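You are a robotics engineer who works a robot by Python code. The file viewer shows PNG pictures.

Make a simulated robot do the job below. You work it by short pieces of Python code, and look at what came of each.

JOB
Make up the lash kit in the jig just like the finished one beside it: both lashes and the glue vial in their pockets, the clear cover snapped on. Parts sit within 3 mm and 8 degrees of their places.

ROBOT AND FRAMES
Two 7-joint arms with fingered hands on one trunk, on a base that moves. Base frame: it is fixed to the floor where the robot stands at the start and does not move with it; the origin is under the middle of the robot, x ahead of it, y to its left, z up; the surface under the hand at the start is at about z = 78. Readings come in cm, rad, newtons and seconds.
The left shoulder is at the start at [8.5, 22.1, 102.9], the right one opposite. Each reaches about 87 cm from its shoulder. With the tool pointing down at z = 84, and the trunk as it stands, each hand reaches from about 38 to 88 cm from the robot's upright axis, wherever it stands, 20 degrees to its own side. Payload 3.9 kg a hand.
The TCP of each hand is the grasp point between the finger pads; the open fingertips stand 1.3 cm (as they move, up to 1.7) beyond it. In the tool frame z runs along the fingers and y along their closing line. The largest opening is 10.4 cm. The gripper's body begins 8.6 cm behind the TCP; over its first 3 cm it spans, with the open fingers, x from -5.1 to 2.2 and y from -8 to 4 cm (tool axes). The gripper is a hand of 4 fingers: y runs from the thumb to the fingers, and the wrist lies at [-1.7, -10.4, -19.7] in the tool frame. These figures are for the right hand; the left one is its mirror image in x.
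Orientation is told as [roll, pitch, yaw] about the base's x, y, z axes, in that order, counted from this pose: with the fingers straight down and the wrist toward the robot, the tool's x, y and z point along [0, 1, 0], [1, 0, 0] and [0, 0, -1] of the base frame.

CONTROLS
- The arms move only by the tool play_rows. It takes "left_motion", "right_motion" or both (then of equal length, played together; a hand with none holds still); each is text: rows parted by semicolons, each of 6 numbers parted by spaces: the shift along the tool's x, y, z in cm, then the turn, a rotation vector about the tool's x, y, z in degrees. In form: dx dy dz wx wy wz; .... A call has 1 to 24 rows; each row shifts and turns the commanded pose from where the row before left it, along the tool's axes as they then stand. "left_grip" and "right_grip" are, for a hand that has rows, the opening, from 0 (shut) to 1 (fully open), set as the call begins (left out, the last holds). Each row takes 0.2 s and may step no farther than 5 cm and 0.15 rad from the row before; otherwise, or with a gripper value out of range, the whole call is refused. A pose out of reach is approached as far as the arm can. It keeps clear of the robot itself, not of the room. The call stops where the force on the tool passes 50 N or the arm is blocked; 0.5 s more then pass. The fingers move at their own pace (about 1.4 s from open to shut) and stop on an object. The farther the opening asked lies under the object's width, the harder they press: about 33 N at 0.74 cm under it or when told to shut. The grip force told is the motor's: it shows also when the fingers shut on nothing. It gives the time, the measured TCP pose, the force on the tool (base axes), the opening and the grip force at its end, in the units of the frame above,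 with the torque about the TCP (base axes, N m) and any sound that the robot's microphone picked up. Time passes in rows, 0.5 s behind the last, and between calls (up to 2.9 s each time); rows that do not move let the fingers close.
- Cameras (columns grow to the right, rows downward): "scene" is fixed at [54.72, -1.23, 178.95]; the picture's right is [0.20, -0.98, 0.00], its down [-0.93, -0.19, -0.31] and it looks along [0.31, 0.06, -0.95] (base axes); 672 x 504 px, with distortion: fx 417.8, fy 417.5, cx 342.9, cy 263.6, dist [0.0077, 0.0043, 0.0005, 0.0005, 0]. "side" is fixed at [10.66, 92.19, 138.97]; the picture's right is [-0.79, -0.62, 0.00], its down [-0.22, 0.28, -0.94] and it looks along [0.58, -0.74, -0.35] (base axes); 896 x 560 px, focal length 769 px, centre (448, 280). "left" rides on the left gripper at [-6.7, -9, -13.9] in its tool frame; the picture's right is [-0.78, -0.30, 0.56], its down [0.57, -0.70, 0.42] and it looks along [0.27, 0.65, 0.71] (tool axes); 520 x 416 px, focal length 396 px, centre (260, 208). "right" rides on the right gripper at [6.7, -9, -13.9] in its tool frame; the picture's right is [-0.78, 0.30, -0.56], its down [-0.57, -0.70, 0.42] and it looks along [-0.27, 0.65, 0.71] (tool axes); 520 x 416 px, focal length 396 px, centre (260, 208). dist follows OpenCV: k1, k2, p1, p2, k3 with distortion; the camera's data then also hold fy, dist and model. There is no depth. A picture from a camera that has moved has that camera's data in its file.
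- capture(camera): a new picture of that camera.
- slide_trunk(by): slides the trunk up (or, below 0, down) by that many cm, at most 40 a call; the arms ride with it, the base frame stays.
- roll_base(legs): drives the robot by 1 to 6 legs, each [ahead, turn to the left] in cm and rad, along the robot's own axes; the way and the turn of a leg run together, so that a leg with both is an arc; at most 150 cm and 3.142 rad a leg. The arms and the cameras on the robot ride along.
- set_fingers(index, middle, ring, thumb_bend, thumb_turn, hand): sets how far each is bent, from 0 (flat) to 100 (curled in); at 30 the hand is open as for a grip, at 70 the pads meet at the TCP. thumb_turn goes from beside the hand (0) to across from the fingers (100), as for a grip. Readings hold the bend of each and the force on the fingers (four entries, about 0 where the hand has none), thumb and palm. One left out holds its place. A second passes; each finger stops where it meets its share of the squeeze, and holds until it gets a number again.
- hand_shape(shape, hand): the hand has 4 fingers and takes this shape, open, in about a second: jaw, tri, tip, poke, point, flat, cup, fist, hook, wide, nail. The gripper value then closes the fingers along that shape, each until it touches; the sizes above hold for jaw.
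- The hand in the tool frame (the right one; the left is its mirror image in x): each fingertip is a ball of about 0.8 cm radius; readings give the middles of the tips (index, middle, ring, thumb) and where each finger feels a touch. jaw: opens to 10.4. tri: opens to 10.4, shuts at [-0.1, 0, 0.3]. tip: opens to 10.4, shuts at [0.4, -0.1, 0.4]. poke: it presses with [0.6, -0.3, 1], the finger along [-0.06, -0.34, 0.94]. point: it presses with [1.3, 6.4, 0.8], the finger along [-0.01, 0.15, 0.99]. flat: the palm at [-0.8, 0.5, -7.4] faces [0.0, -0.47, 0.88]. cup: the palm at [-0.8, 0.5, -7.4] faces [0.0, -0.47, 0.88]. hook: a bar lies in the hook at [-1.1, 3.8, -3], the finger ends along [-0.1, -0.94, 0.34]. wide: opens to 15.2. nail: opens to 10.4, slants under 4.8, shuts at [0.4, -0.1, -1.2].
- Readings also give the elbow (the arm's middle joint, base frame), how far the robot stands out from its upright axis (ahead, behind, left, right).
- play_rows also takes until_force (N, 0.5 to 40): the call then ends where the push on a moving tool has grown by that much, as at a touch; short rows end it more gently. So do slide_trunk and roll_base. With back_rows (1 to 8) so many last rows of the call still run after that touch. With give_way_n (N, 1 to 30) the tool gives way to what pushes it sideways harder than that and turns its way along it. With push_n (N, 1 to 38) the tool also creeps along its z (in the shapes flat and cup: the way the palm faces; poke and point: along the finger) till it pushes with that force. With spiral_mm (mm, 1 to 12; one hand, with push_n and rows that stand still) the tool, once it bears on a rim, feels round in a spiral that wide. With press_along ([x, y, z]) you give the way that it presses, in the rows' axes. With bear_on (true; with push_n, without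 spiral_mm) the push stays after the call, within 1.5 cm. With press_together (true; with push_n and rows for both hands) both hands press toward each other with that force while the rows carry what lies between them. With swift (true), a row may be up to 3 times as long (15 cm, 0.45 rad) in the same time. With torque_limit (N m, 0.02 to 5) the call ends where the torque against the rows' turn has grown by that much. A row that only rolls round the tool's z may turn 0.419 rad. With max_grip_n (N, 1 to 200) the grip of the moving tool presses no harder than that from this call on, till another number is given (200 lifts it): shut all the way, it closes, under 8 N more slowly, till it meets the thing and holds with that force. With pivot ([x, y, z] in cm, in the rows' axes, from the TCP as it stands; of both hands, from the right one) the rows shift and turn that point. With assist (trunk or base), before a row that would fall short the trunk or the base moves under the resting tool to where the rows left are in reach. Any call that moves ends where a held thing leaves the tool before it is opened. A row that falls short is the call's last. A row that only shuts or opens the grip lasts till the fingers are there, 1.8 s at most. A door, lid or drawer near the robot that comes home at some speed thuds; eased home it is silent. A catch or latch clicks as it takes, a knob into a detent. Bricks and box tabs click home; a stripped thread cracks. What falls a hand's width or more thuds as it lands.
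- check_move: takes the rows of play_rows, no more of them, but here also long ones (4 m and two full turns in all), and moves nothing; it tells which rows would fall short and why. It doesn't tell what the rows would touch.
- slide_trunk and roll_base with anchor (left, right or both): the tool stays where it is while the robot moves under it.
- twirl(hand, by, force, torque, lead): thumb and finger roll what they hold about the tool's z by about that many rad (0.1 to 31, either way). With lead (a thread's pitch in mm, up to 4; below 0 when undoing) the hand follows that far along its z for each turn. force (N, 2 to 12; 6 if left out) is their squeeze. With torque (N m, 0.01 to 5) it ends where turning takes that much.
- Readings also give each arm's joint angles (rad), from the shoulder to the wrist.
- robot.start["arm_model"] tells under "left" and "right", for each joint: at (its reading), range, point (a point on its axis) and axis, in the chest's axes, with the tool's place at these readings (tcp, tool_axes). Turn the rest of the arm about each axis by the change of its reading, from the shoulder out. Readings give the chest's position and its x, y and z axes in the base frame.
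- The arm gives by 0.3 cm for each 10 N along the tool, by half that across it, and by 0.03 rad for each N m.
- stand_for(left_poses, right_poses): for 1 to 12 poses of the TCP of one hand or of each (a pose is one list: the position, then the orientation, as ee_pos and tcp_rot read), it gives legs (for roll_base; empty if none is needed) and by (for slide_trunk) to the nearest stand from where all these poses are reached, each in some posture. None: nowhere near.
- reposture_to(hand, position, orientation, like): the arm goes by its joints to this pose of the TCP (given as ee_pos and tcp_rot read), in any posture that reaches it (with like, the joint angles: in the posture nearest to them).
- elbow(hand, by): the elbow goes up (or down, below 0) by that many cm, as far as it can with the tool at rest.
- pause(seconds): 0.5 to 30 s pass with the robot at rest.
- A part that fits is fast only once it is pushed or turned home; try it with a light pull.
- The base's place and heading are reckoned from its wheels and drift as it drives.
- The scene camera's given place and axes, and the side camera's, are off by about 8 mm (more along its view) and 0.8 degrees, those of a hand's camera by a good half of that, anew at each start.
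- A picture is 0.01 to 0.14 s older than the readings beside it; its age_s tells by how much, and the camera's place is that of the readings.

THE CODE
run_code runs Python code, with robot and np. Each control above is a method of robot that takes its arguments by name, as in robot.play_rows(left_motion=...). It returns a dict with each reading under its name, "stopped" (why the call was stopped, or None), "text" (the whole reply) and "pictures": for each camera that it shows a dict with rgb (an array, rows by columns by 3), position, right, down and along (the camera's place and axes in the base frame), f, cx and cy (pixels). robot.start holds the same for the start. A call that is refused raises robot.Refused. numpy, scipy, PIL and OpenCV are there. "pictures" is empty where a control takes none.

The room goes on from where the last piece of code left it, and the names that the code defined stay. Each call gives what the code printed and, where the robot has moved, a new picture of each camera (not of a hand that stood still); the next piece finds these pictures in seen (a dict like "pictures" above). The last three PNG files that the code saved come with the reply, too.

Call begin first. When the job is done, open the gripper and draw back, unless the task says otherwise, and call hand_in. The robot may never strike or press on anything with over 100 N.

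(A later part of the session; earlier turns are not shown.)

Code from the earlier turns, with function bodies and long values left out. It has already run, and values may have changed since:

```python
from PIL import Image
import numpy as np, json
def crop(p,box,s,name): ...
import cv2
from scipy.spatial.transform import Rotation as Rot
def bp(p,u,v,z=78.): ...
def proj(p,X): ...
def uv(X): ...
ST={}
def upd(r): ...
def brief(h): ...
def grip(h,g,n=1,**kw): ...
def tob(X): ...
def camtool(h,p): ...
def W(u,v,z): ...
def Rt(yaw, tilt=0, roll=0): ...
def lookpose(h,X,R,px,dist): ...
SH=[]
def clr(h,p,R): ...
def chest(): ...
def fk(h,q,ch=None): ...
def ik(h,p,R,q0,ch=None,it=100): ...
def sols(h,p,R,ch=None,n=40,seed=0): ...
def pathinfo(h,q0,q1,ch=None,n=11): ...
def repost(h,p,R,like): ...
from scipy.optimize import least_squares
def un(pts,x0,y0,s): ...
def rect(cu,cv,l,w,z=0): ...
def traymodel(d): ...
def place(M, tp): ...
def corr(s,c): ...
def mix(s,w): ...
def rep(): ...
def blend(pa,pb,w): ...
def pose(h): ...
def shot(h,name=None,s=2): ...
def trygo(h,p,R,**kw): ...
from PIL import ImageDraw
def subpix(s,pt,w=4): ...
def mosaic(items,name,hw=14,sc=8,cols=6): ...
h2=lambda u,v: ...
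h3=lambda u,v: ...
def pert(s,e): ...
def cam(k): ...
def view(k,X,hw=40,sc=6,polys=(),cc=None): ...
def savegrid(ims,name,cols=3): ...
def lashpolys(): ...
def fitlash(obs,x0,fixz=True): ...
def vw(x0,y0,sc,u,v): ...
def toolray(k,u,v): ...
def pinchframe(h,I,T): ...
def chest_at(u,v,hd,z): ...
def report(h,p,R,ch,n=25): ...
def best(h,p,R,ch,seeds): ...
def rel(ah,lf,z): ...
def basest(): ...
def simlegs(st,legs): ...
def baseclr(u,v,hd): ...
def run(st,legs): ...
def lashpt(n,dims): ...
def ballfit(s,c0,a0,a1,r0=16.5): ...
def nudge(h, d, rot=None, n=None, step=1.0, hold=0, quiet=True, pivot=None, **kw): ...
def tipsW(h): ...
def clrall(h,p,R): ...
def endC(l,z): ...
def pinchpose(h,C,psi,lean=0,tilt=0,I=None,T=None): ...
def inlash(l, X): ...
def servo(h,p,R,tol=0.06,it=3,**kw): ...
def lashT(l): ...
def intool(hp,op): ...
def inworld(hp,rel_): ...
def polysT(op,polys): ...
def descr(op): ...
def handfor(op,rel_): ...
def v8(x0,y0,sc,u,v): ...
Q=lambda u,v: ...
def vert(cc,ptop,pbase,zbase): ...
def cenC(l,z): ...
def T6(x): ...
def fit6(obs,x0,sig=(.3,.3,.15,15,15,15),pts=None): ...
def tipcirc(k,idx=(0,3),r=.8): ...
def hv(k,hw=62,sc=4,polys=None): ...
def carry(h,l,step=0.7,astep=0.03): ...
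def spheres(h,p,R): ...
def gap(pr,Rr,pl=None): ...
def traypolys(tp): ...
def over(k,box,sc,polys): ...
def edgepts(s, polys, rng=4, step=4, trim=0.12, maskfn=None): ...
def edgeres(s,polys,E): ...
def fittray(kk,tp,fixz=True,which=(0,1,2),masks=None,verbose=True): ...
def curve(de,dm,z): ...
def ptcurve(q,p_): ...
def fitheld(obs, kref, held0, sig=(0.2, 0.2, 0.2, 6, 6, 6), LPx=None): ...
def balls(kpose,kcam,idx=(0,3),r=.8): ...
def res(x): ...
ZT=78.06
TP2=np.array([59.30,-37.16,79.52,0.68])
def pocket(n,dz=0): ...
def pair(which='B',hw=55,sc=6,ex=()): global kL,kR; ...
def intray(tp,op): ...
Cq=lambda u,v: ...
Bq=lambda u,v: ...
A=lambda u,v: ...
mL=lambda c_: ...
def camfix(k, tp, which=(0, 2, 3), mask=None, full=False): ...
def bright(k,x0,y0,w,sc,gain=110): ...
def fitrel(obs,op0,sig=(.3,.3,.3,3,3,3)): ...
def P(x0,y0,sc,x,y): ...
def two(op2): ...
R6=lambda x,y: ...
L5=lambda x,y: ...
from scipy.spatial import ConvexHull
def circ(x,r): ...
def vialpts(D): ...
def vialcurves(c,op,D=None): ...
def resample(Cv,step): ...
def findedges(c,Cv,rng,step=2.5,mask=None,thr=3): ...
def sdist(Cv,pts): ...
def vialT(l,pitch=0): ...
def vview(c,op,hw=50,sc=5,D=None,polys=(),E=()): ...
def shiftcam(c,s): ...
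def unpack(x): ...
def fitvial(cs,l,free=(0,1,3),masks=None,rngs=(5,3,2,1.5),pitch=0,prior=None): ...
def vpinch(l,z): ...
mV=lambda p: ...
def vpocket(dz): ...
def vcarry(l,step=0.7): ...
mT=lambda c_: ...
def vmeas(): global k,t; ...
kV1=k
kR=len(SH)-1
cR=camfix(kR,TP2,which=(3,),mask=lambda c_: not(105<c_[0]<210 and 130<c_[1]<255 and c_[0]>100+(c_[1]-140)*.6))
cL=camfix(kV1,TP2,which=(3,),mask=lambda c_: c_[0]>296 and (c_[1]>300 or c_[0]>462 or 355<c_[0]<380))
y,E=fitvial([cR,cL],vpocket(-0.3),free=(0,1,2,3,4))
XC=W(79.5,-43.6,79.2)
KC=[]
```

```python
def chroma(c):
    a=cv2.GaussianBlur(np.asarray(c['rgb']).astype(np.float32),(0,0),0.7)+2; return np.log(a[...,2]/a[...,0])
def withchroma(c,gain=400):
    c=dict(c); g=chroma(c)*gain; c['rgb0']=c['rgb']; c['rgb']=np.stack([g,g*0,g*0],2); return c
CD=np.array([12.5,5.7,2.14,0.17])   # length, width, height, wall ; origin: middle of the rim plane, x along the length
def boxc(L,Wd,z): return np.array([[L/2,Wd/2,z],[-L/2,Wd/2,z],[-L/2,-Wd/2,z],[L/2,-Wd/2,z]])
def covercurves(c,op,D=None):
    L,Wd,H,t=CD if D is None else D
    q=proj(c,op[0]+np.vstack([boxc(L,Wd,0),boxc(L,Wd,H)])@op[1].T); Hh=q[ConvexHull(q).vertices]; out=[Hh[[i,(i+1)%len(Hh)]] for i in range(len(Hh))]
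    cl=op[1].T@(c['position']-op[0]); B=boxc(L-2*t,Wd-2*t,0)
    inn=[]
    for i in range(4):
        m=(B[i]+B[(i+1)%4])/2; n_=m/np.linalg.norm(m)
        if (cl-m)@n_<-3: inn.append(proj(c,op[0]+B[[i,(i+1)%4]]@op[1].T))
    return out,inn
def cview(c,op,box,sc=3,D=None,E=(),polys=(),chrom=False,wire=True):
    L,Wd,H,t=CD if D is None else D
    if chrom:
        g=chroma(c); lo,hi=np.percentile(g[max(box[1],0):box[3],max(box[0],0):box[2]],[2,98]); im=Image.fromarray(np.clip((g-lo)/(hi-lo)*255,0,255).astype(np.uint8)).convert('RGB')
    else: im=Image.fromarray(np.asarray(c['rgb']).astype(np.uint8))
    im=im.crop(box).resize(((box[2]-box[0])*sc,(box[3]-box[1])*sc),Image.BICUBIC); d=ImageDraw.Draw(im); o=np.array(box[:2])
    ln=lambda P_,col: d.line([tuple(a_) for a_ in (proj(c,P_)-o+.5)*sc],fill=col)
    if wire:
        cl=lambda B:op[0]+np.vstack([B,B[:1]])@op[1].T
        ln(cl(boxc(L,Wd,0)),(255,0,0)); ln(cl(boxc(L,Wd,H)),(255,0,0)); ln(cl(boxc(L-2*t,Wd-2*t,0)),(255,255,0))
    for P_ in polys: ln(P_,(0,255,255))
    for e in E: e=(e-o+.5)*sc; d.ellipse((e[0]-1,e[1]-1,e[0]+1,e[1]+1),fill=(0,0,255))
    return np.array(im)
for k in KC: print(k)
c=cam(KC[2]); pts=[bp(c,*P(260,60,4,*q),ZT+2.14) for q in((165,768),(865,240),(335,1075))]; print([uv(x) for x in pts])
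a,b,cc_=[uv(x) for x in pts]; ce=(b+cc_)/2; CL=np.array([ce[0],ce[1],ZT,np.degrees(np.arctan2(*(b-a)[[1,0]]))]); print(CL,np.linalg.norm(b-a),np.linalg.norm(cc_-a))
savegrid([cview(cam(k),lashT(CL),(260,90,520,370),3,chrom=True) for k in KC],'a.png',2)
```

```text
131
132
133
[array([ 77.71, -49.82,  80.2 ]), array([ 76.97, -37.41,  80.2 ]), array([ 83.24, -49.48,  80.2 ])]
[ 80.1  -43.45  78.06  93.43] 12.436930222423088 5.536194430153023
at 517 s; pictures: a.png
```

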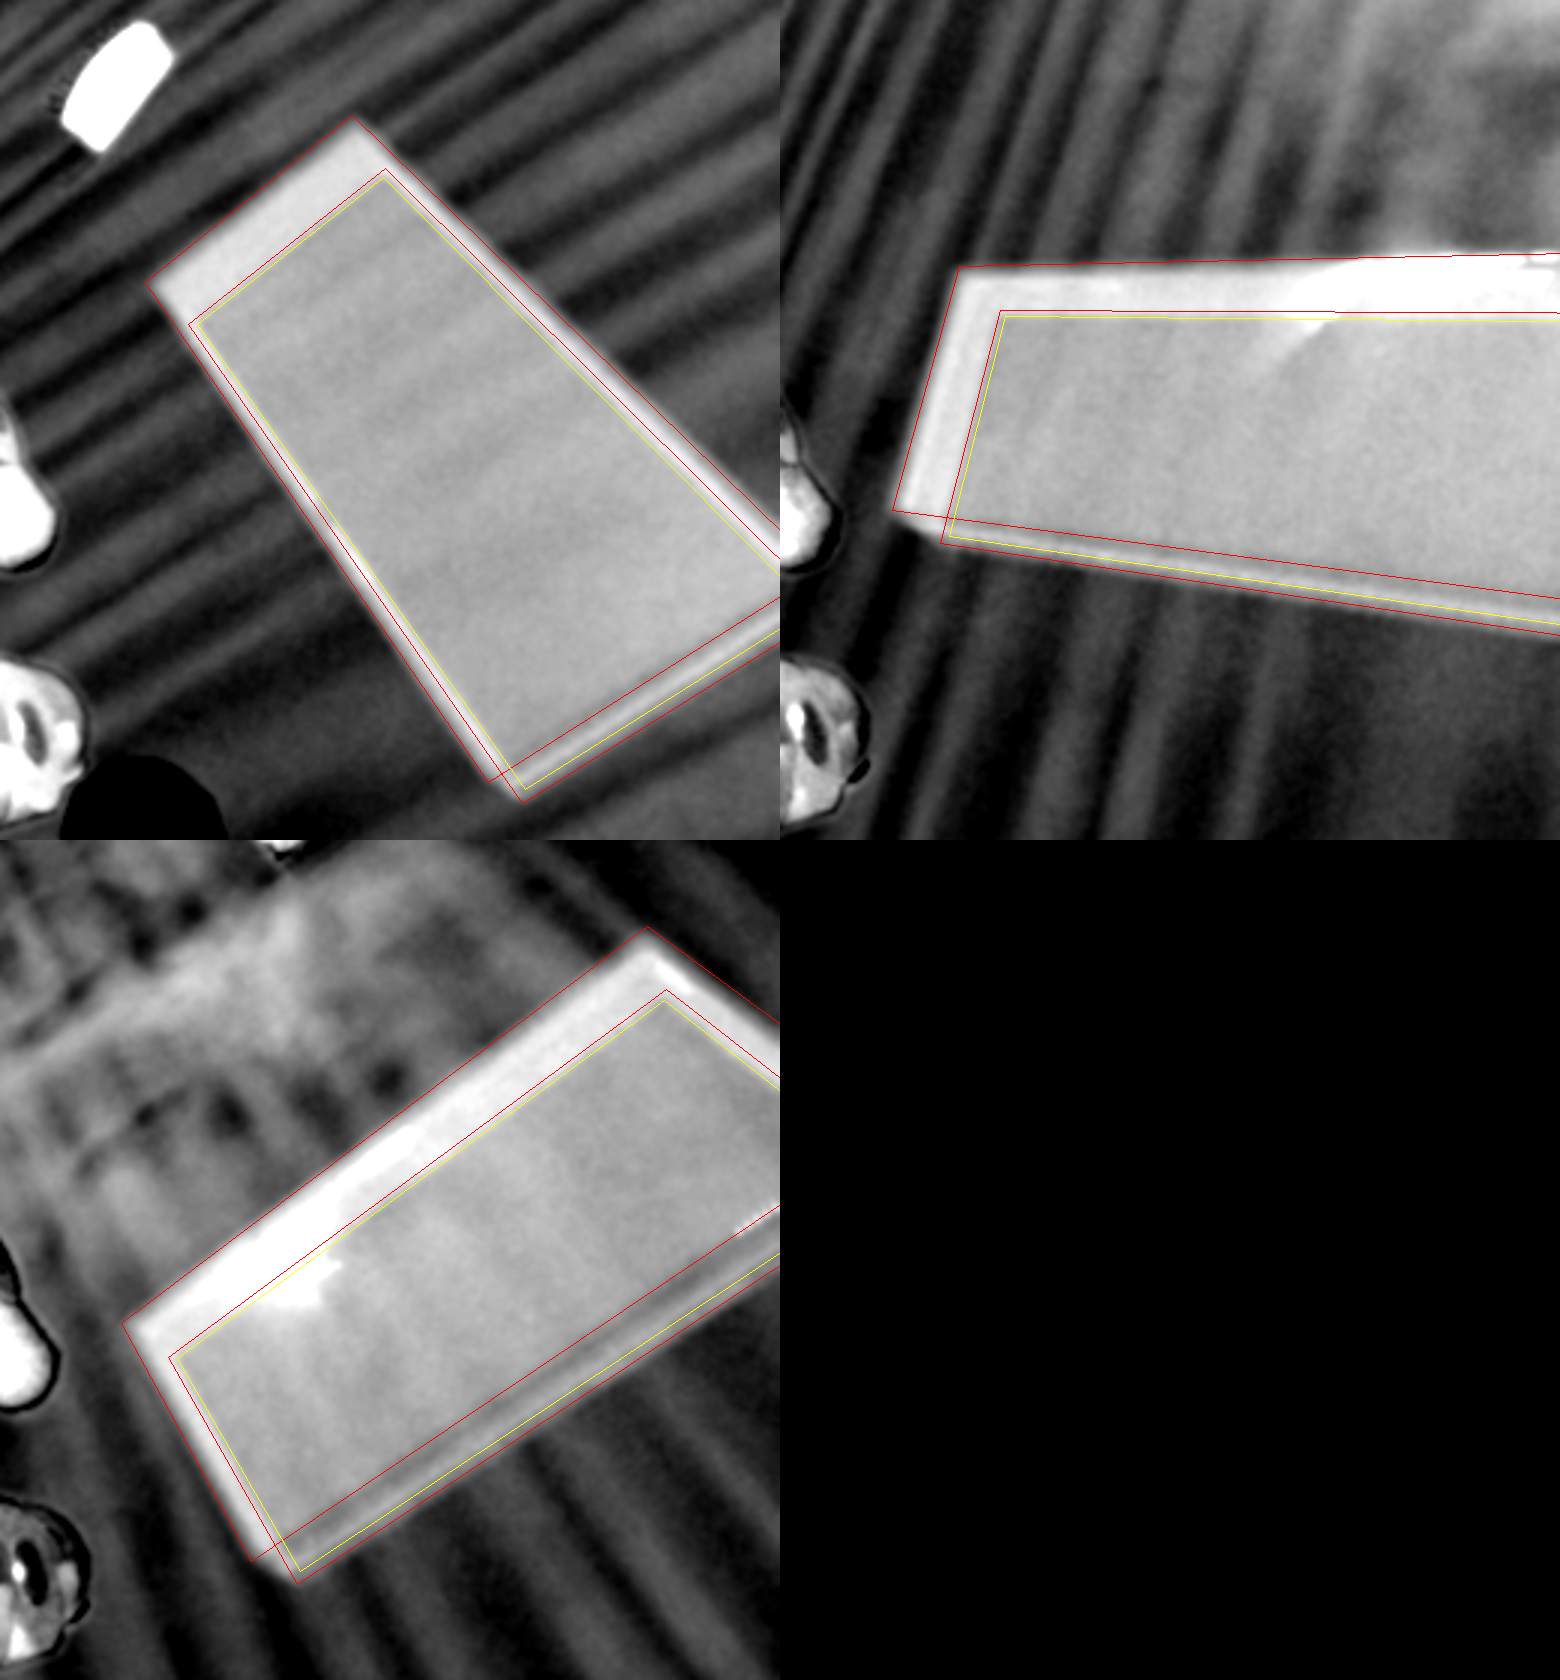

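```python
ks=KC; CC={k:cam(k) for k in ks}
x=np.r_[CL[[0,1,3]],CD,np.zeros(2*len(ks))]
def unp(x): return lashT([x[0],x[1],ZT,x[2]]),x[3:7],{k:shiftcam(CC[k],x[7+2*i:9+2*i]) for i,k in enumerate(ks)}
def trimseg(s,f=.08): return np.array([s[0]+(s[1]-s[0])*f,s[1]-(s[1]-s[0])*f])
def lined(s,pts):
    if len(pts)==0: return np.zeros(0)
    d=(s[1]-s[0])/np.linalg.norm(s[1]-s[0]); return (np.array(pts)-s[0])@np.array([-d[1],d[0]])
def coveredges3(c,op,D):
    # 3D edges (in the cover's frame, as functions of D) that form the outline, and the far inner rim
    L,Wd,H,t=D; V=np.vstack([boxc(L,Wd,0),boxc(L,Wd,H)]); q=proj(c,op[0]+V@op[1].T); hv_=ConvexHull(q).vertices
    out=[(hv_[i],hv_[(i+1)%len(hv_)]) for i in range(len(hv_))]; cl=op[1].T@(c['position']-op[0]); B=boxc(L,Wd,0)
    for i in range(4):
        m=(B[i]+B[(i+1)%4])/2
        if (cl-m)@(m/np.linalg.norm(m))<-4: out.append((8+i,8+(i+1)%4))
    return out
def coverV(D): L,Wd,H,t=D; return np.vstack([boxc(L,Wd,0),boxc(L,Wd,H),boxc(L-2*t,Wd-2*t,0)])
for rng in(3,2,1.5):
    op,D,cs=unp(x); E={}
    for k in ks:
        q=proj(cs[k],op[0]+coverV(D)@op[1].T); cc=withchroma(cs[k]); E[k]=[(e,findedges(cc,trimseg(q[list(e)]),rng,step=3,thr=4)) for e in coveredges3(cs[k],op,D)]
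    def r(x):
        op,D,cs=unp(x); o=[]
        for k in ks:
            q=proj(cs[k],op[0]+coverV(D)@op[1].T); o+=[lined(q[list(e)],pts) for e,pts in E[k]]
        return np.r_[np.concatenate(o),x[7:]*0.5]
    f=least_squares(r,x,loss='soft_l1',f_scale=.4); x=f.x; print(x[:7],x[7:],len(f.fun),np.sqrt(np.mean(f.fun**2)))
op,D,cs=unp(x); savegrid([cview(cs[k],op,(260,90,520,370),3,D=D,E=sum([p for e,p in E[k]],[])) for k in KC],'a.png',2)
```

```text
[ 80.04 -43.41  93.35  12.35   5.7    2.18   0.04] [-0.86  0.18 -2.86  1.89  0.28  2.15] 638 0.7596639943168301
[ 80.03 -43.4   93.31  12.34   5.71   2.17   0.04] [-1.13  0.12 -3.33  2.12  0.17  2.41] 643 0.5584065906358483
[ 80.03 -43.4   93.28  12.35   5.71   2.17   0.05] [-1.12  0.09 -3.32  2.13  0.17  2.46] 628 0.48637537550157833
at 517 s; pictures: a.png
```

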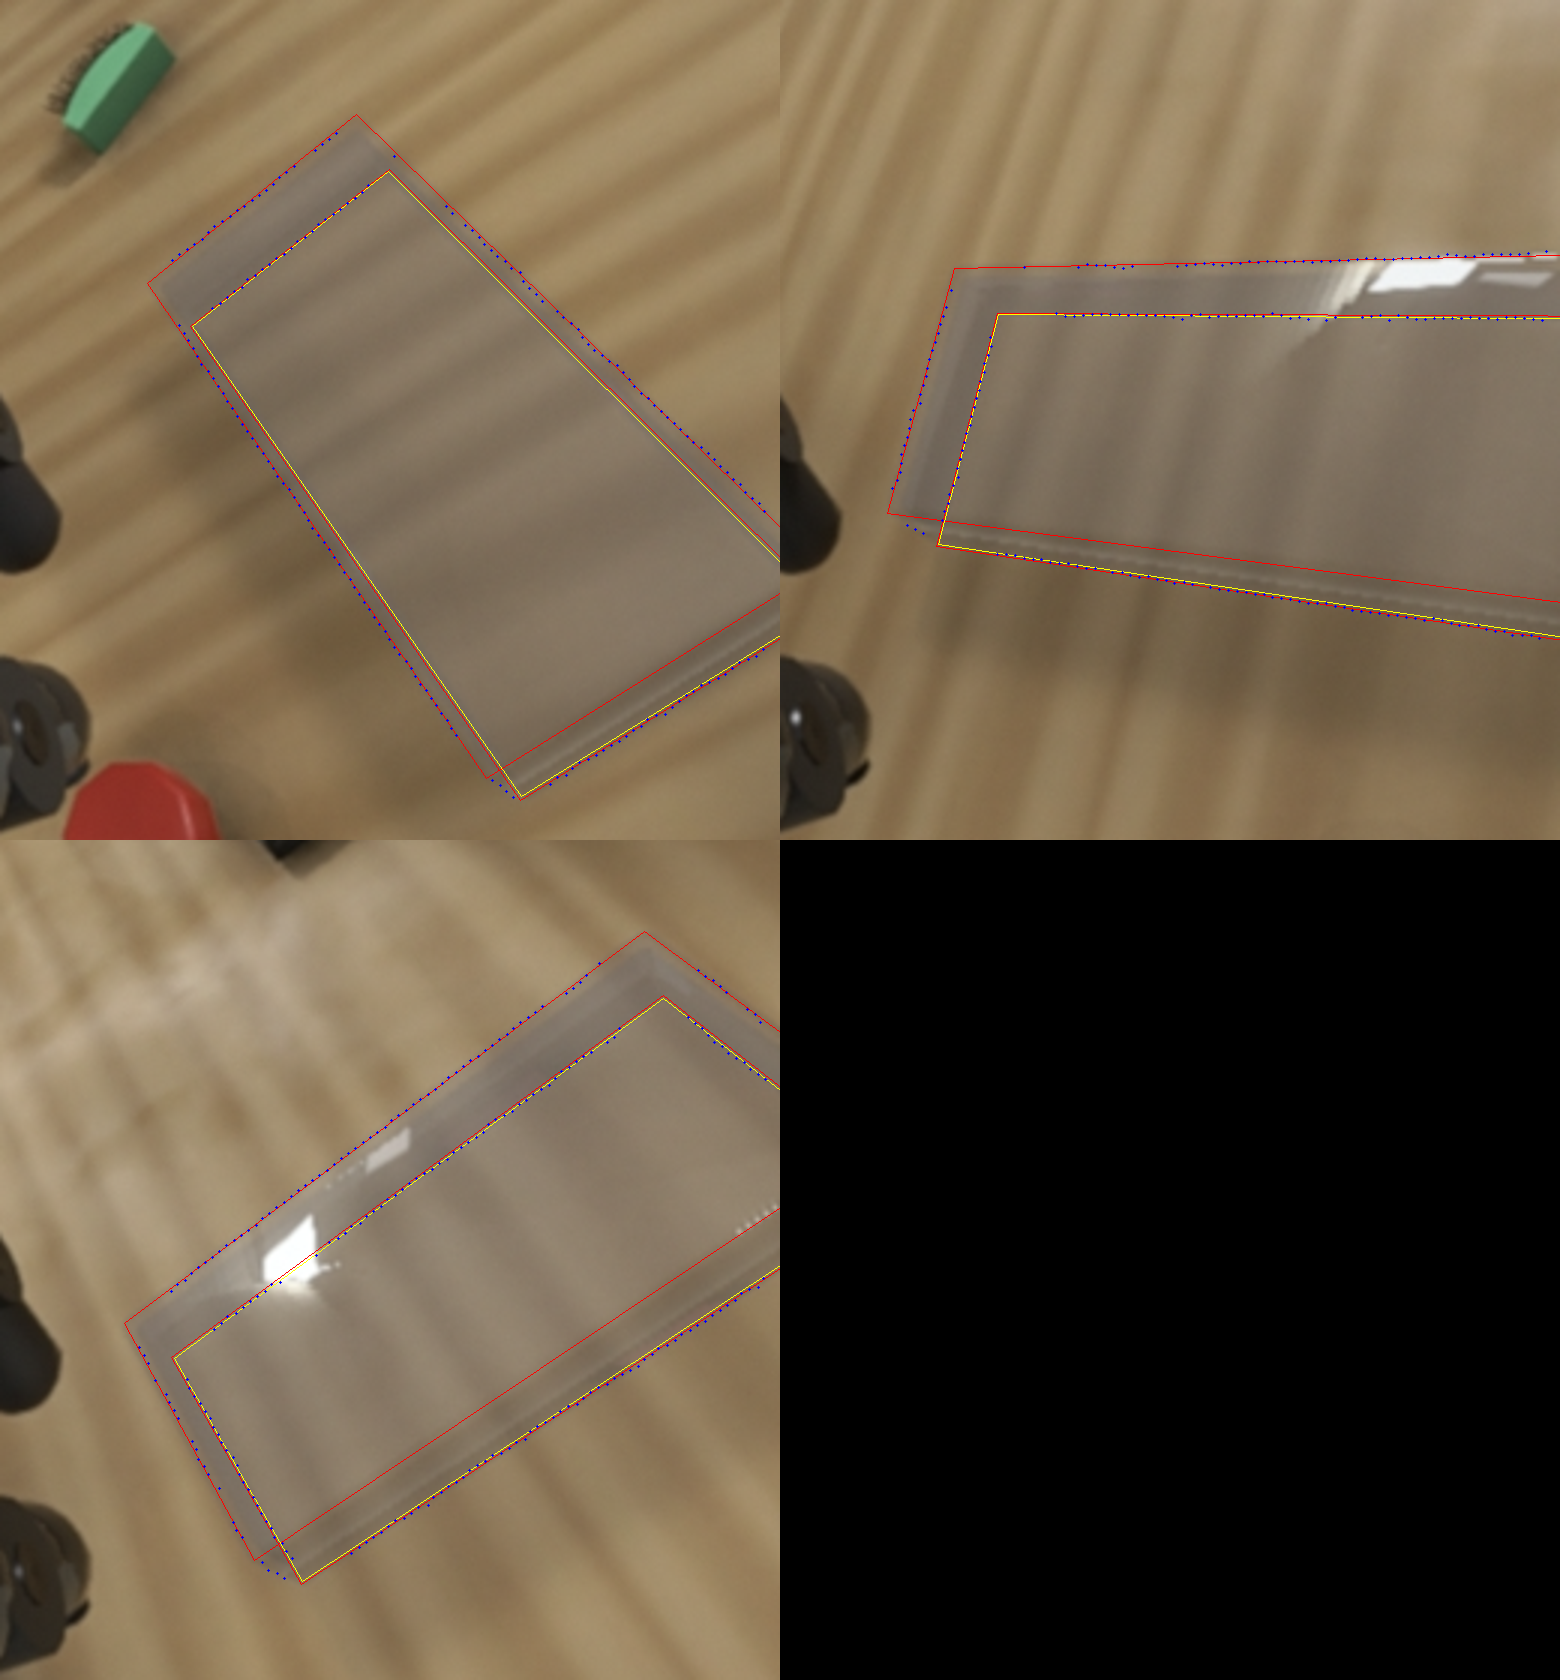

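```python
CD=np.array([12.38,5.70,2.17,0.07]); CL=np.array([80.05,-43.42,ZT,93.3])
nudge('left',(-2,5,1),step=2)
JW={}
for sh in('tri','jaw'):
    upd(robot.hand_shape(shape=sh,hand='left'))
    for g in(0.72,0.55):
        grip('left',g,2); upd(robot.pause(seconds=0.6)); JW[sh,g]=np.array(ST['left_fingertips']); print(sh,g,ST['left_width'],ST['left_fingertips'],ST['left_bend'])
s=robot.capture(camera='side')['pictures']['side']; Image.fromarray(np.asarray(s['rgb']).astype(np.uint8)).crop((300,240,420,360)).resize((840,840),Image.BICUBIC).save('a.png')
shot('left','b.png')
```

```text
tri 0.72 7.67 [[-1.12, 4.49, 0.38], [1.13, 4.52, 0.45], [3.05, -0.74, -5.44], [0.0, -4.55, 0.32]] [41.0, 41.0, 95.0, 40.0, 99.0]
tri 0.55 5.82 [[-0.97, 3.62, 0.41], [1.06, 3.78, 0.39], [3.05, -0.74, -5.44], [0.02, -3.77, 0.32]] [48.0, 48.0, 95.0, 47.0, 99.0]
jaw 0.72 7.63 [[-1.18, 4.56, 0.41], [1.14, 4.48, 0.36], [3.32, 4.47, -0.05], [0.03, -4.61, 0.3]] [41.0, 41.0, 41.0, 41.0, 99.0]
jaw 0.55 5.78 [[-0.98, 3.62, 0.41], [1.09, 3.63, 0.44], [3.3, 3.67, 0.01], [0.03, -3.74, 0.33]] [48.0, 48.0, 48.0, 47.0, 100.0]
shot 134
at 528 s; pictures: scene, left, side, a.png, b.png
```

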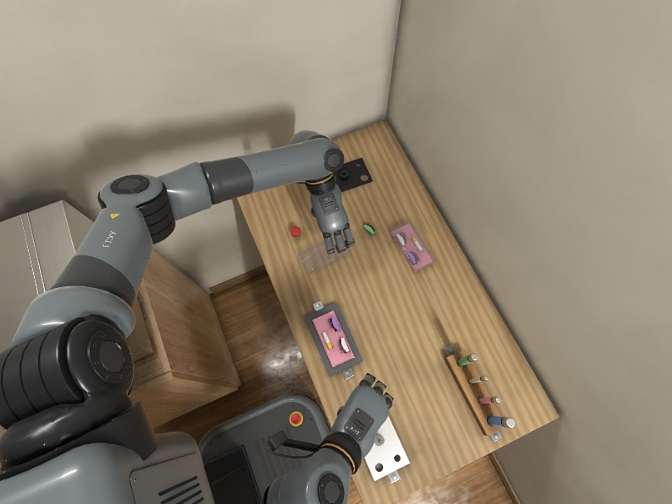

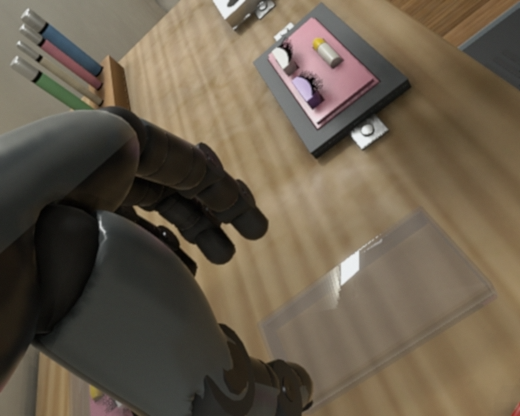

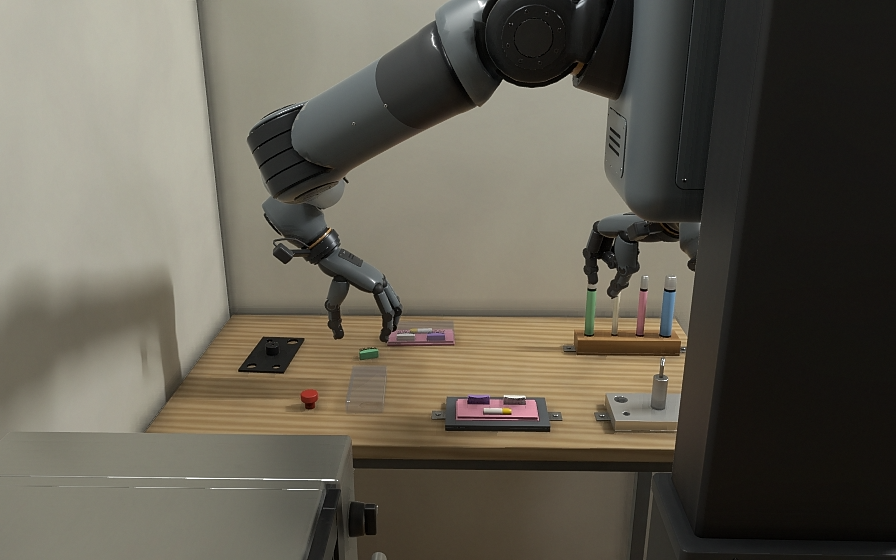

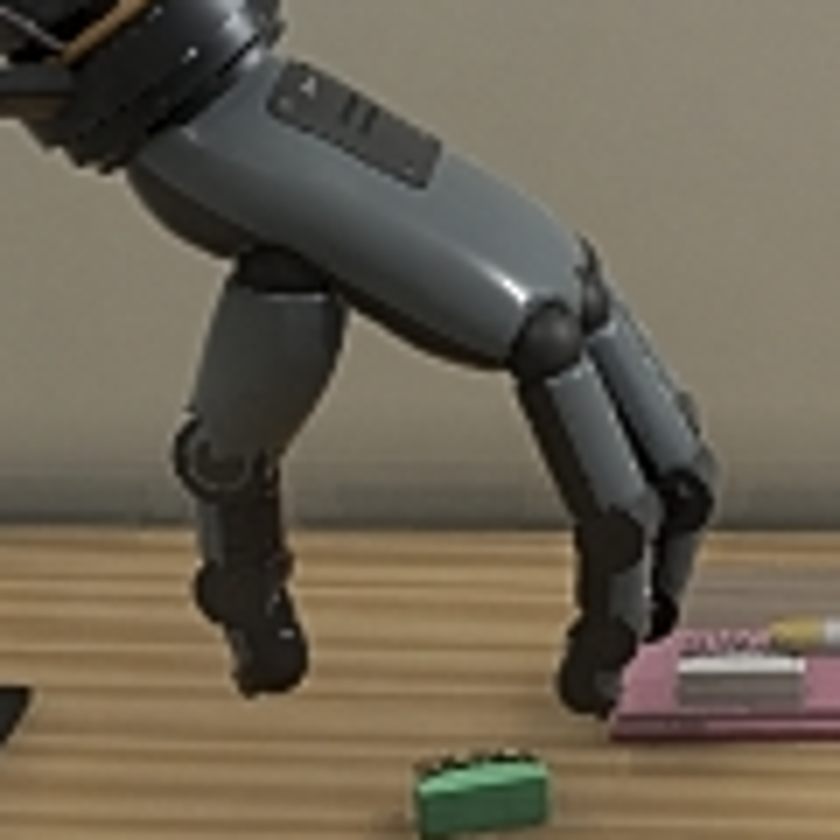

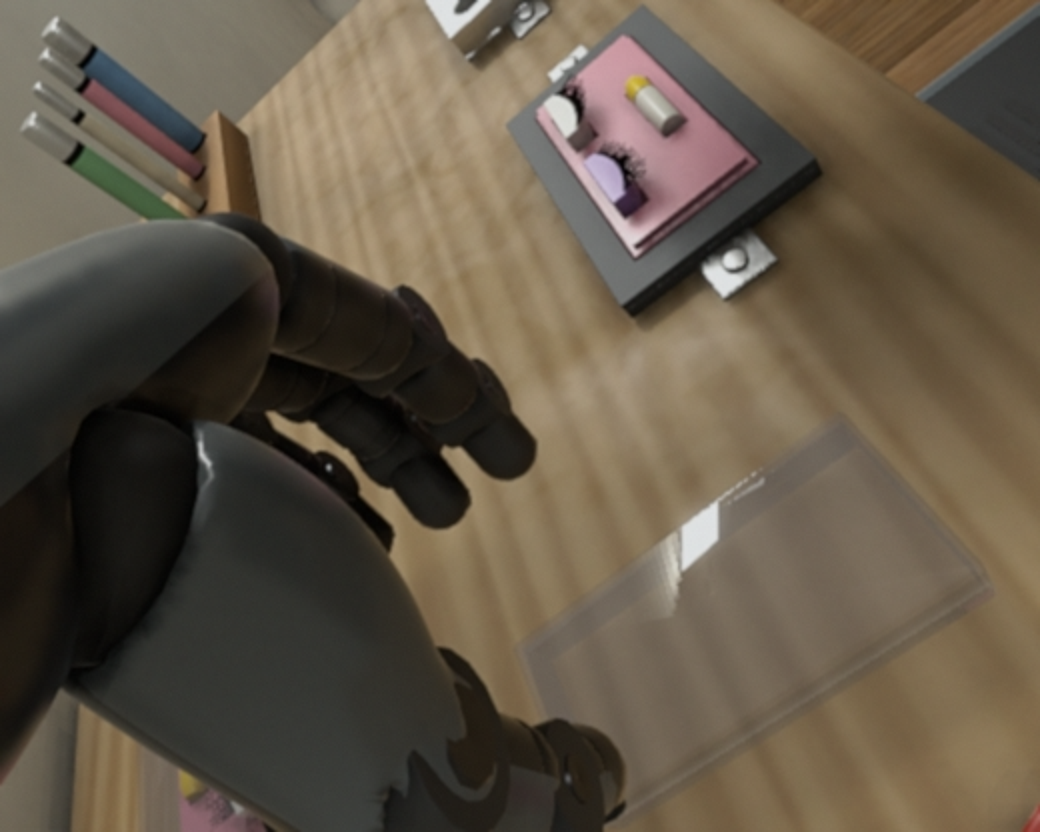

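```python
upd(robot.hand_shape(shape='tri',hand='left')); grip('left',0.72,2)
R=Rt(183.3,0); pg=W(CL[0],CL[1],ZT+1.38)-R@np.array([0.03,-0.05,0.37])
ok=trygo('left',pg+[0,0,3.5],R,step=2) and not ST['stopped']
if ok:
    servo('left',pg+[0,0,3.0],R); print(tipsW('left'))
    shot('left'); k=len(SH)-1; Image.fromarray(cview(cam(k),lashT(CL),(100,130,520,416),3)).save('a.png')
```

```text
left pos [90.32 11.95 83.08] uv [ 80.09 -43.42  83.08] rpy° [  -0.06   -0.23 -141.  ] F [0.4, 0.8, 0.5] w 7.61 g 0.0 elb uv [ 81.44 -15.66 120.55] stop None
[[ 75.48 -42.73  82.3 ]
 [ 75.56 -44.83  82.34]
 [ 80.88 -46.45  88.16]
 [ 84.73 -43.21  82.44]]
shot 135
at 534 s; pictures: scene, left, side, a.png
```

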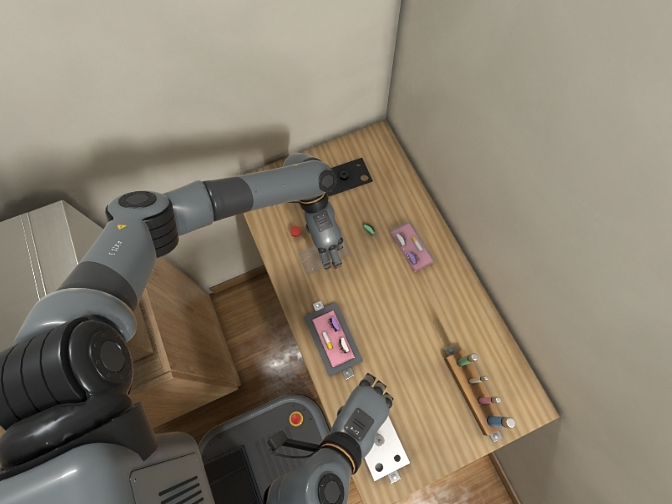

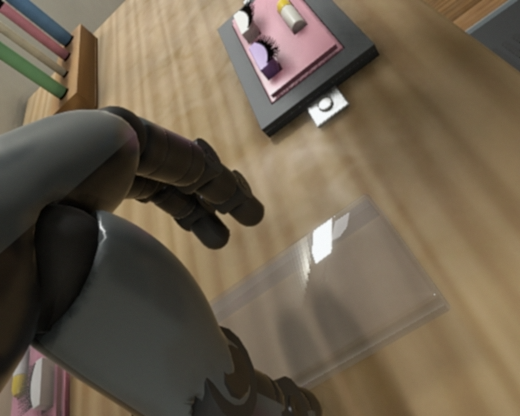

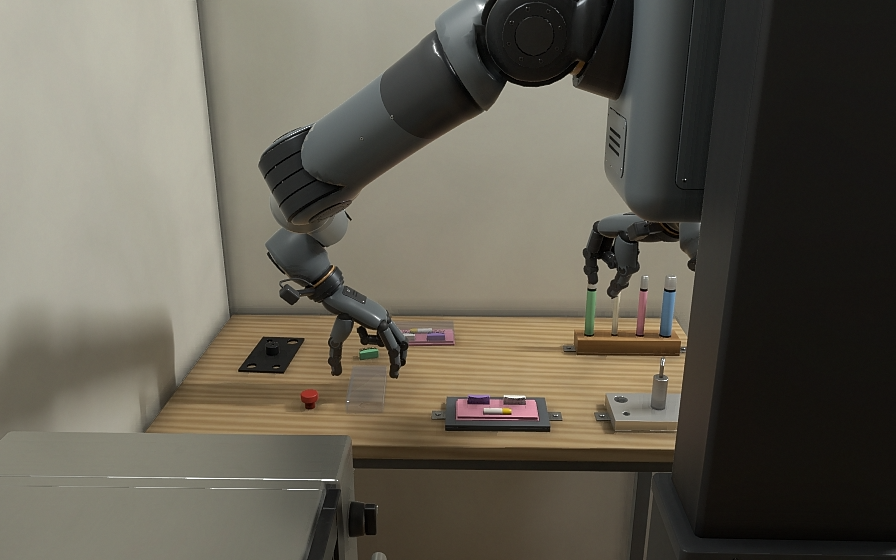

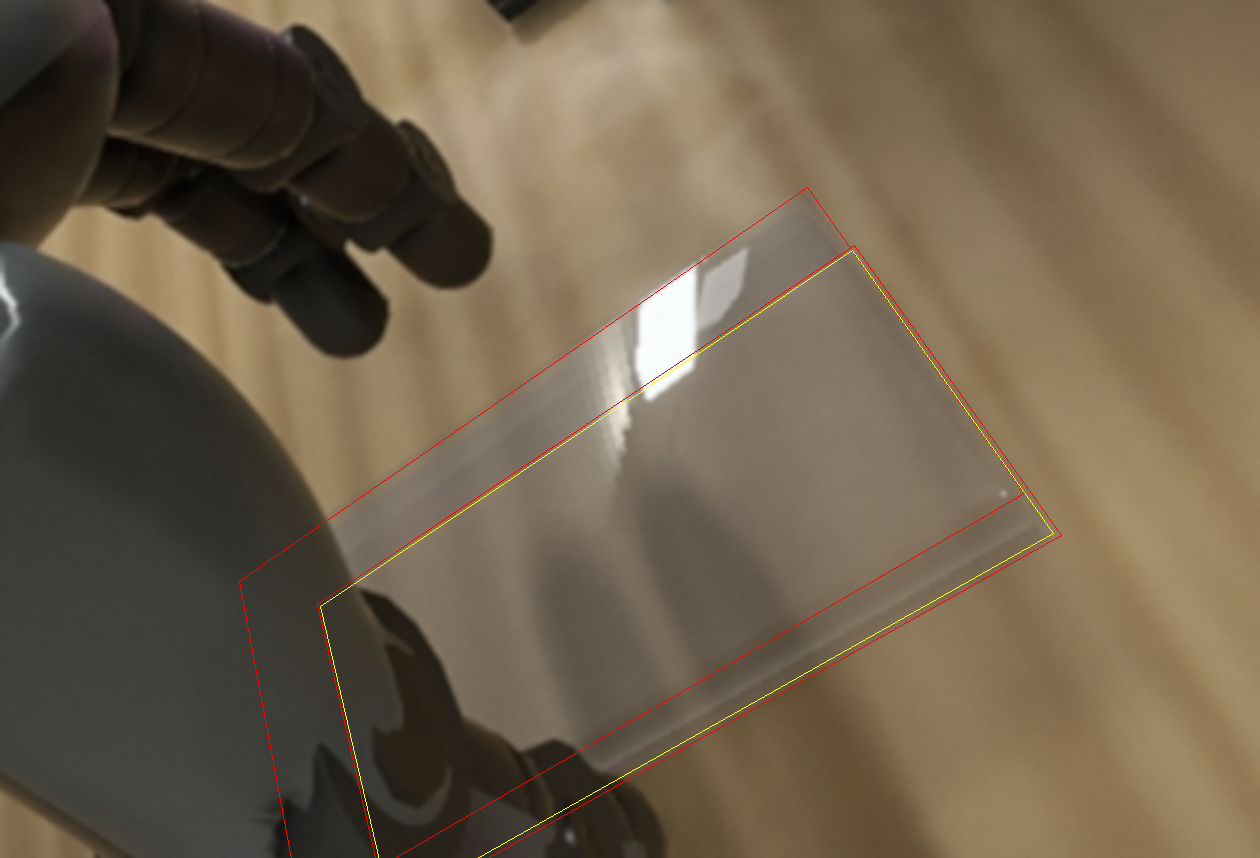

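```python
def fitcover(cs,op0,free=(0,1,5),masks=None,rngs=(4,2.5,1.5),sig=(.5,.5,.5,5,5,5),thr=4,skip=None):
    fr=list(free)
    def mk(x):
        y=np.zeros(6); y[fr]=x; return op0[0]+op0[1]@y[:3],op0[1]@Rot.from_rotvec(np.radians(y[3:])).as_matrix()
    x=np.zeros(len(fr)); V=coverV(CD)
    for rng in rngs:
        op=mk(x); E=[]
        for i,c in enumerate(cs):
            q=proj(c,op[0]+V@op[1].T); cc=withchroma(c); E.append([(e,findedges(cc,trimseg(q[list(e)],.04),rng,step=3,thr=thr,mask=(masks or {}).get(i))) for e in coveredges3(c,op,CD) if not(skip and skip(i,e))])
        def r(x):
            op=mk(x); o=[]
            for c,Ee in zip(cs,E): q=proj(c,op[0]+V@op[1].T); o+=[lined(q[list(e)],pts) for e,pts in Ee]
            return np.r_[np.concatenate(o),x/np.array(sig)[fr]]
        f=least_squares(r,x,loss='soft_l1',f_scale=.4); x=f.x
    print('cover',descr(mk(x)),'n',len(f.fun),'rms %.2f'%np.sqrt(np.mean(f.fun**2))); return mk(x),E
oc,E=fitcover([cam(k)],lashT(CL),masks={0:lambda p:p[0]>220 and p[1]<383})
d=descr(oc); R=Rt(d[5]+90,0); pg=W(d[0],d[1],ZT+1.38)-R@np.array([0.03,-0.05,0.37])
trygo('left',pg,R,step=0.5,until_force=3); 
if not ST['stopped']:
    servo('left',pg,R); print(tipsW('left'),ST['left_finger forces'])
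    r=grip('left',0.45,6,max_grip_n=6); upd(robot.pause(seconds=0.6)); brief('left'); print(tipsW('left'),ST['left_finger forces'],ST['left_touch'])
    shot('left'); k=len(SH)-1; Image.fromarray(cview(cam(k),oc,(100,130,520,416),3)).save('a.png')
```

```text
cover [ 80.   -43.49  78.06   0.     0.    93.13] n 184 rms 0.63
left pos [90.18 11.87 79.71] uv [ 79.93 -43.4   79.71] rpy° [  -0.06    0.   -141.18] F [-0.6, -0.2, -0.1] w 7.61 g 0.0 elb uv [ 79.42 -17.16 118.46] stop None
[[ 75.37 -42.7   79.31]
 [ 75.42 -44.8   79.35]
 [ 80.75 -46.49  85.14]
 [ 84.61 -43.27  79.43]] [0.1, 0.0, 0.0, 0.1, 0.1, 0.0]
left pos [90.3  11.75 79.72] uv [ 79.96 -43.57  79.72] rpy° [   0.06    0.06 -141.  ] F [-0.6, 0.5, 0.1] w 5.38 g 5.9 elb uv [ 79.06 -17.32 118.79] stop None
[[ 76.42 -42.77  79.36]
 [ 76.52 -44.86  79.39]
 [ 80.58 -46.51  86.12]
 [ 83.53 -43.36  79.49]] [2.5, 3.0, 0.0, 0.0, 5.5, 0.1] [[-0.99, 2.87, 0.34], [1.03, 2.94, 0.4], None, [-0.01, -2.89, 0.36]]
shot 136
at 540 s; pictures: scene, left, side, a.png
```

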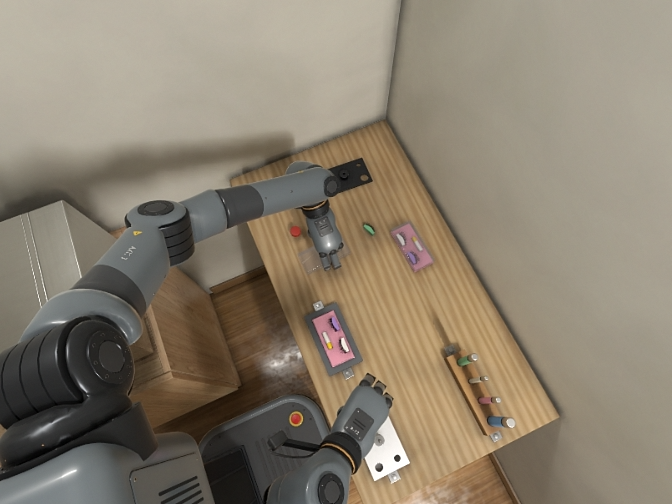

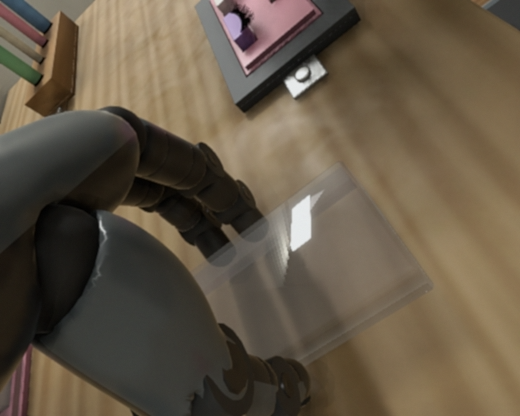

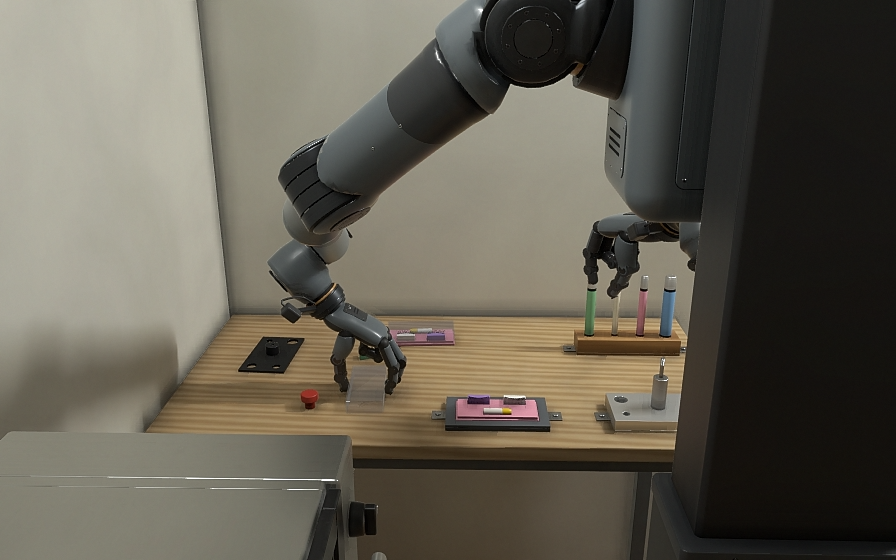

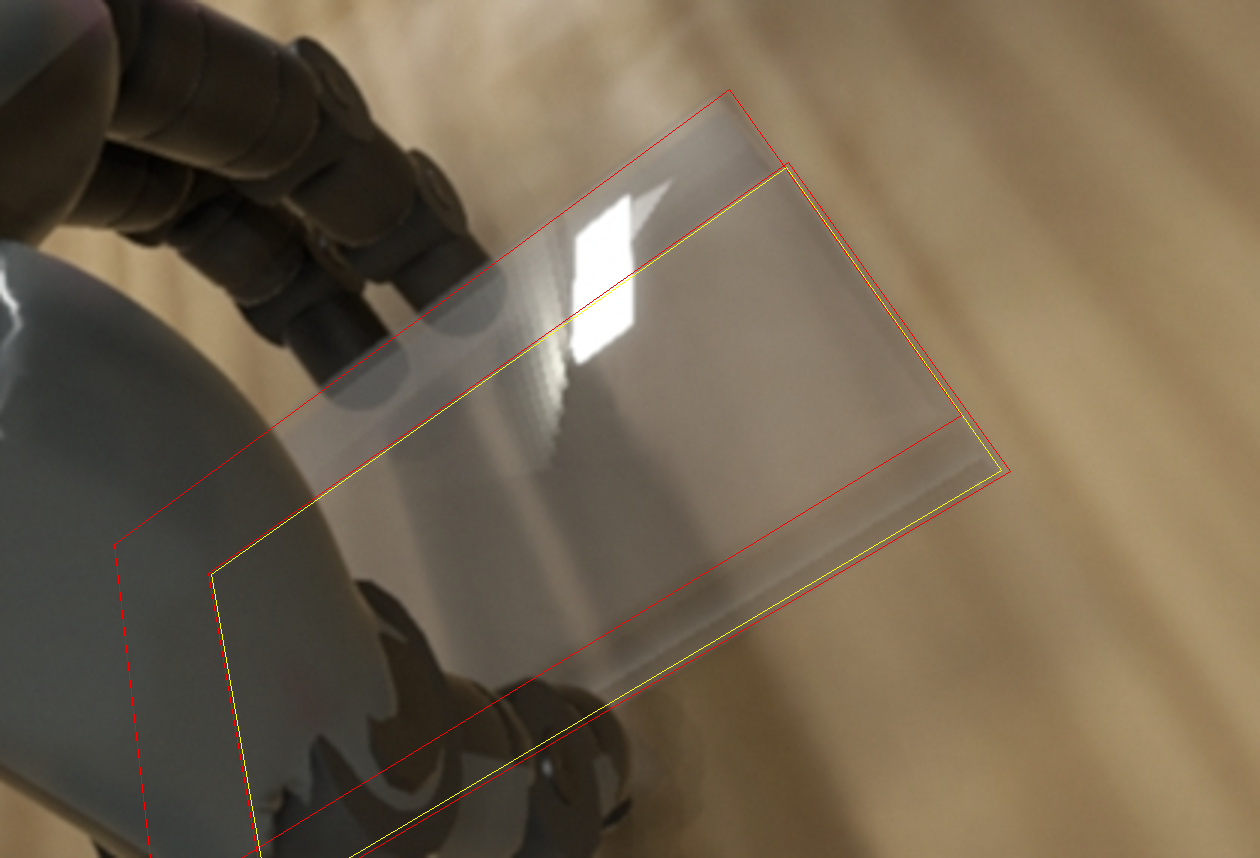

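```python
mC=lambda p:p[0]>205 and p[1]<362 and not(p[0]<272 and p[1]<268 and p[0]>200 and p[1]>200 and False)
oc,E=fitcover([cam(k)],oc,masks={0:mC}); HC=intool(SH[k]['pose'],oc); kC0=k; print(HC[0],np.degrees(Rot.from_matrix(HC[1]).as_euler('xyz')))
im0=cview(cam(k),oc,(180,140,460,400),3,E=sum([p for e,p in E[0]],[]),chrom=True)
nudge('left',(0,0,1),step=0.25); nudge('left',(0,0,4),step=0.8,hold=1); brief('left'); print(ST['left_finger forces'],ST['left_touch'])
shot('left'); k=len(SH)-1; o=inworld(SH[k]['pose'],HC); print(descr(o))
o2,E=fitcover([cam(k)],o,masks={0:mC})
savegrid([im0,cview(cam(k),o,(180,140,460,400),3,E=sum([p for e,p in E[0]],[]),chrom=True)],'a.png',2)
```

```text
cover [ 79.97 -43.53  78.06   0.     0.    93.09] n 146 rms 0.61
[0.01 0.   1.73] [-179.98   -0.04  179.87]
left pos [90.34 11.82 84.79] uv [ 80.03 -43.54  84.79] rpy° [  -0.06    0.06 -140.89] F [0.6, -0.6, 0.1] w 5.38 g 5.6 elb uv [ 82.17 -14.74 121.3 ] stop None
[2.6, 3.0, 0.1, 0.1, 5.4, 0.0] [[-1.04, 2.86, 0.47], [1.09, 2.96, 0.32], None, [-0.01, -2.99, 0.28]]
shot 137
[ 80.04 -43.37  83.1    0.03  -0.09  93.07]
cover [ 80.03 -43.37  83.1    0.03  -0.09  93.04] n 150 rms 0.64
at 543 s; pictures: scene, left, side, a.png
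```

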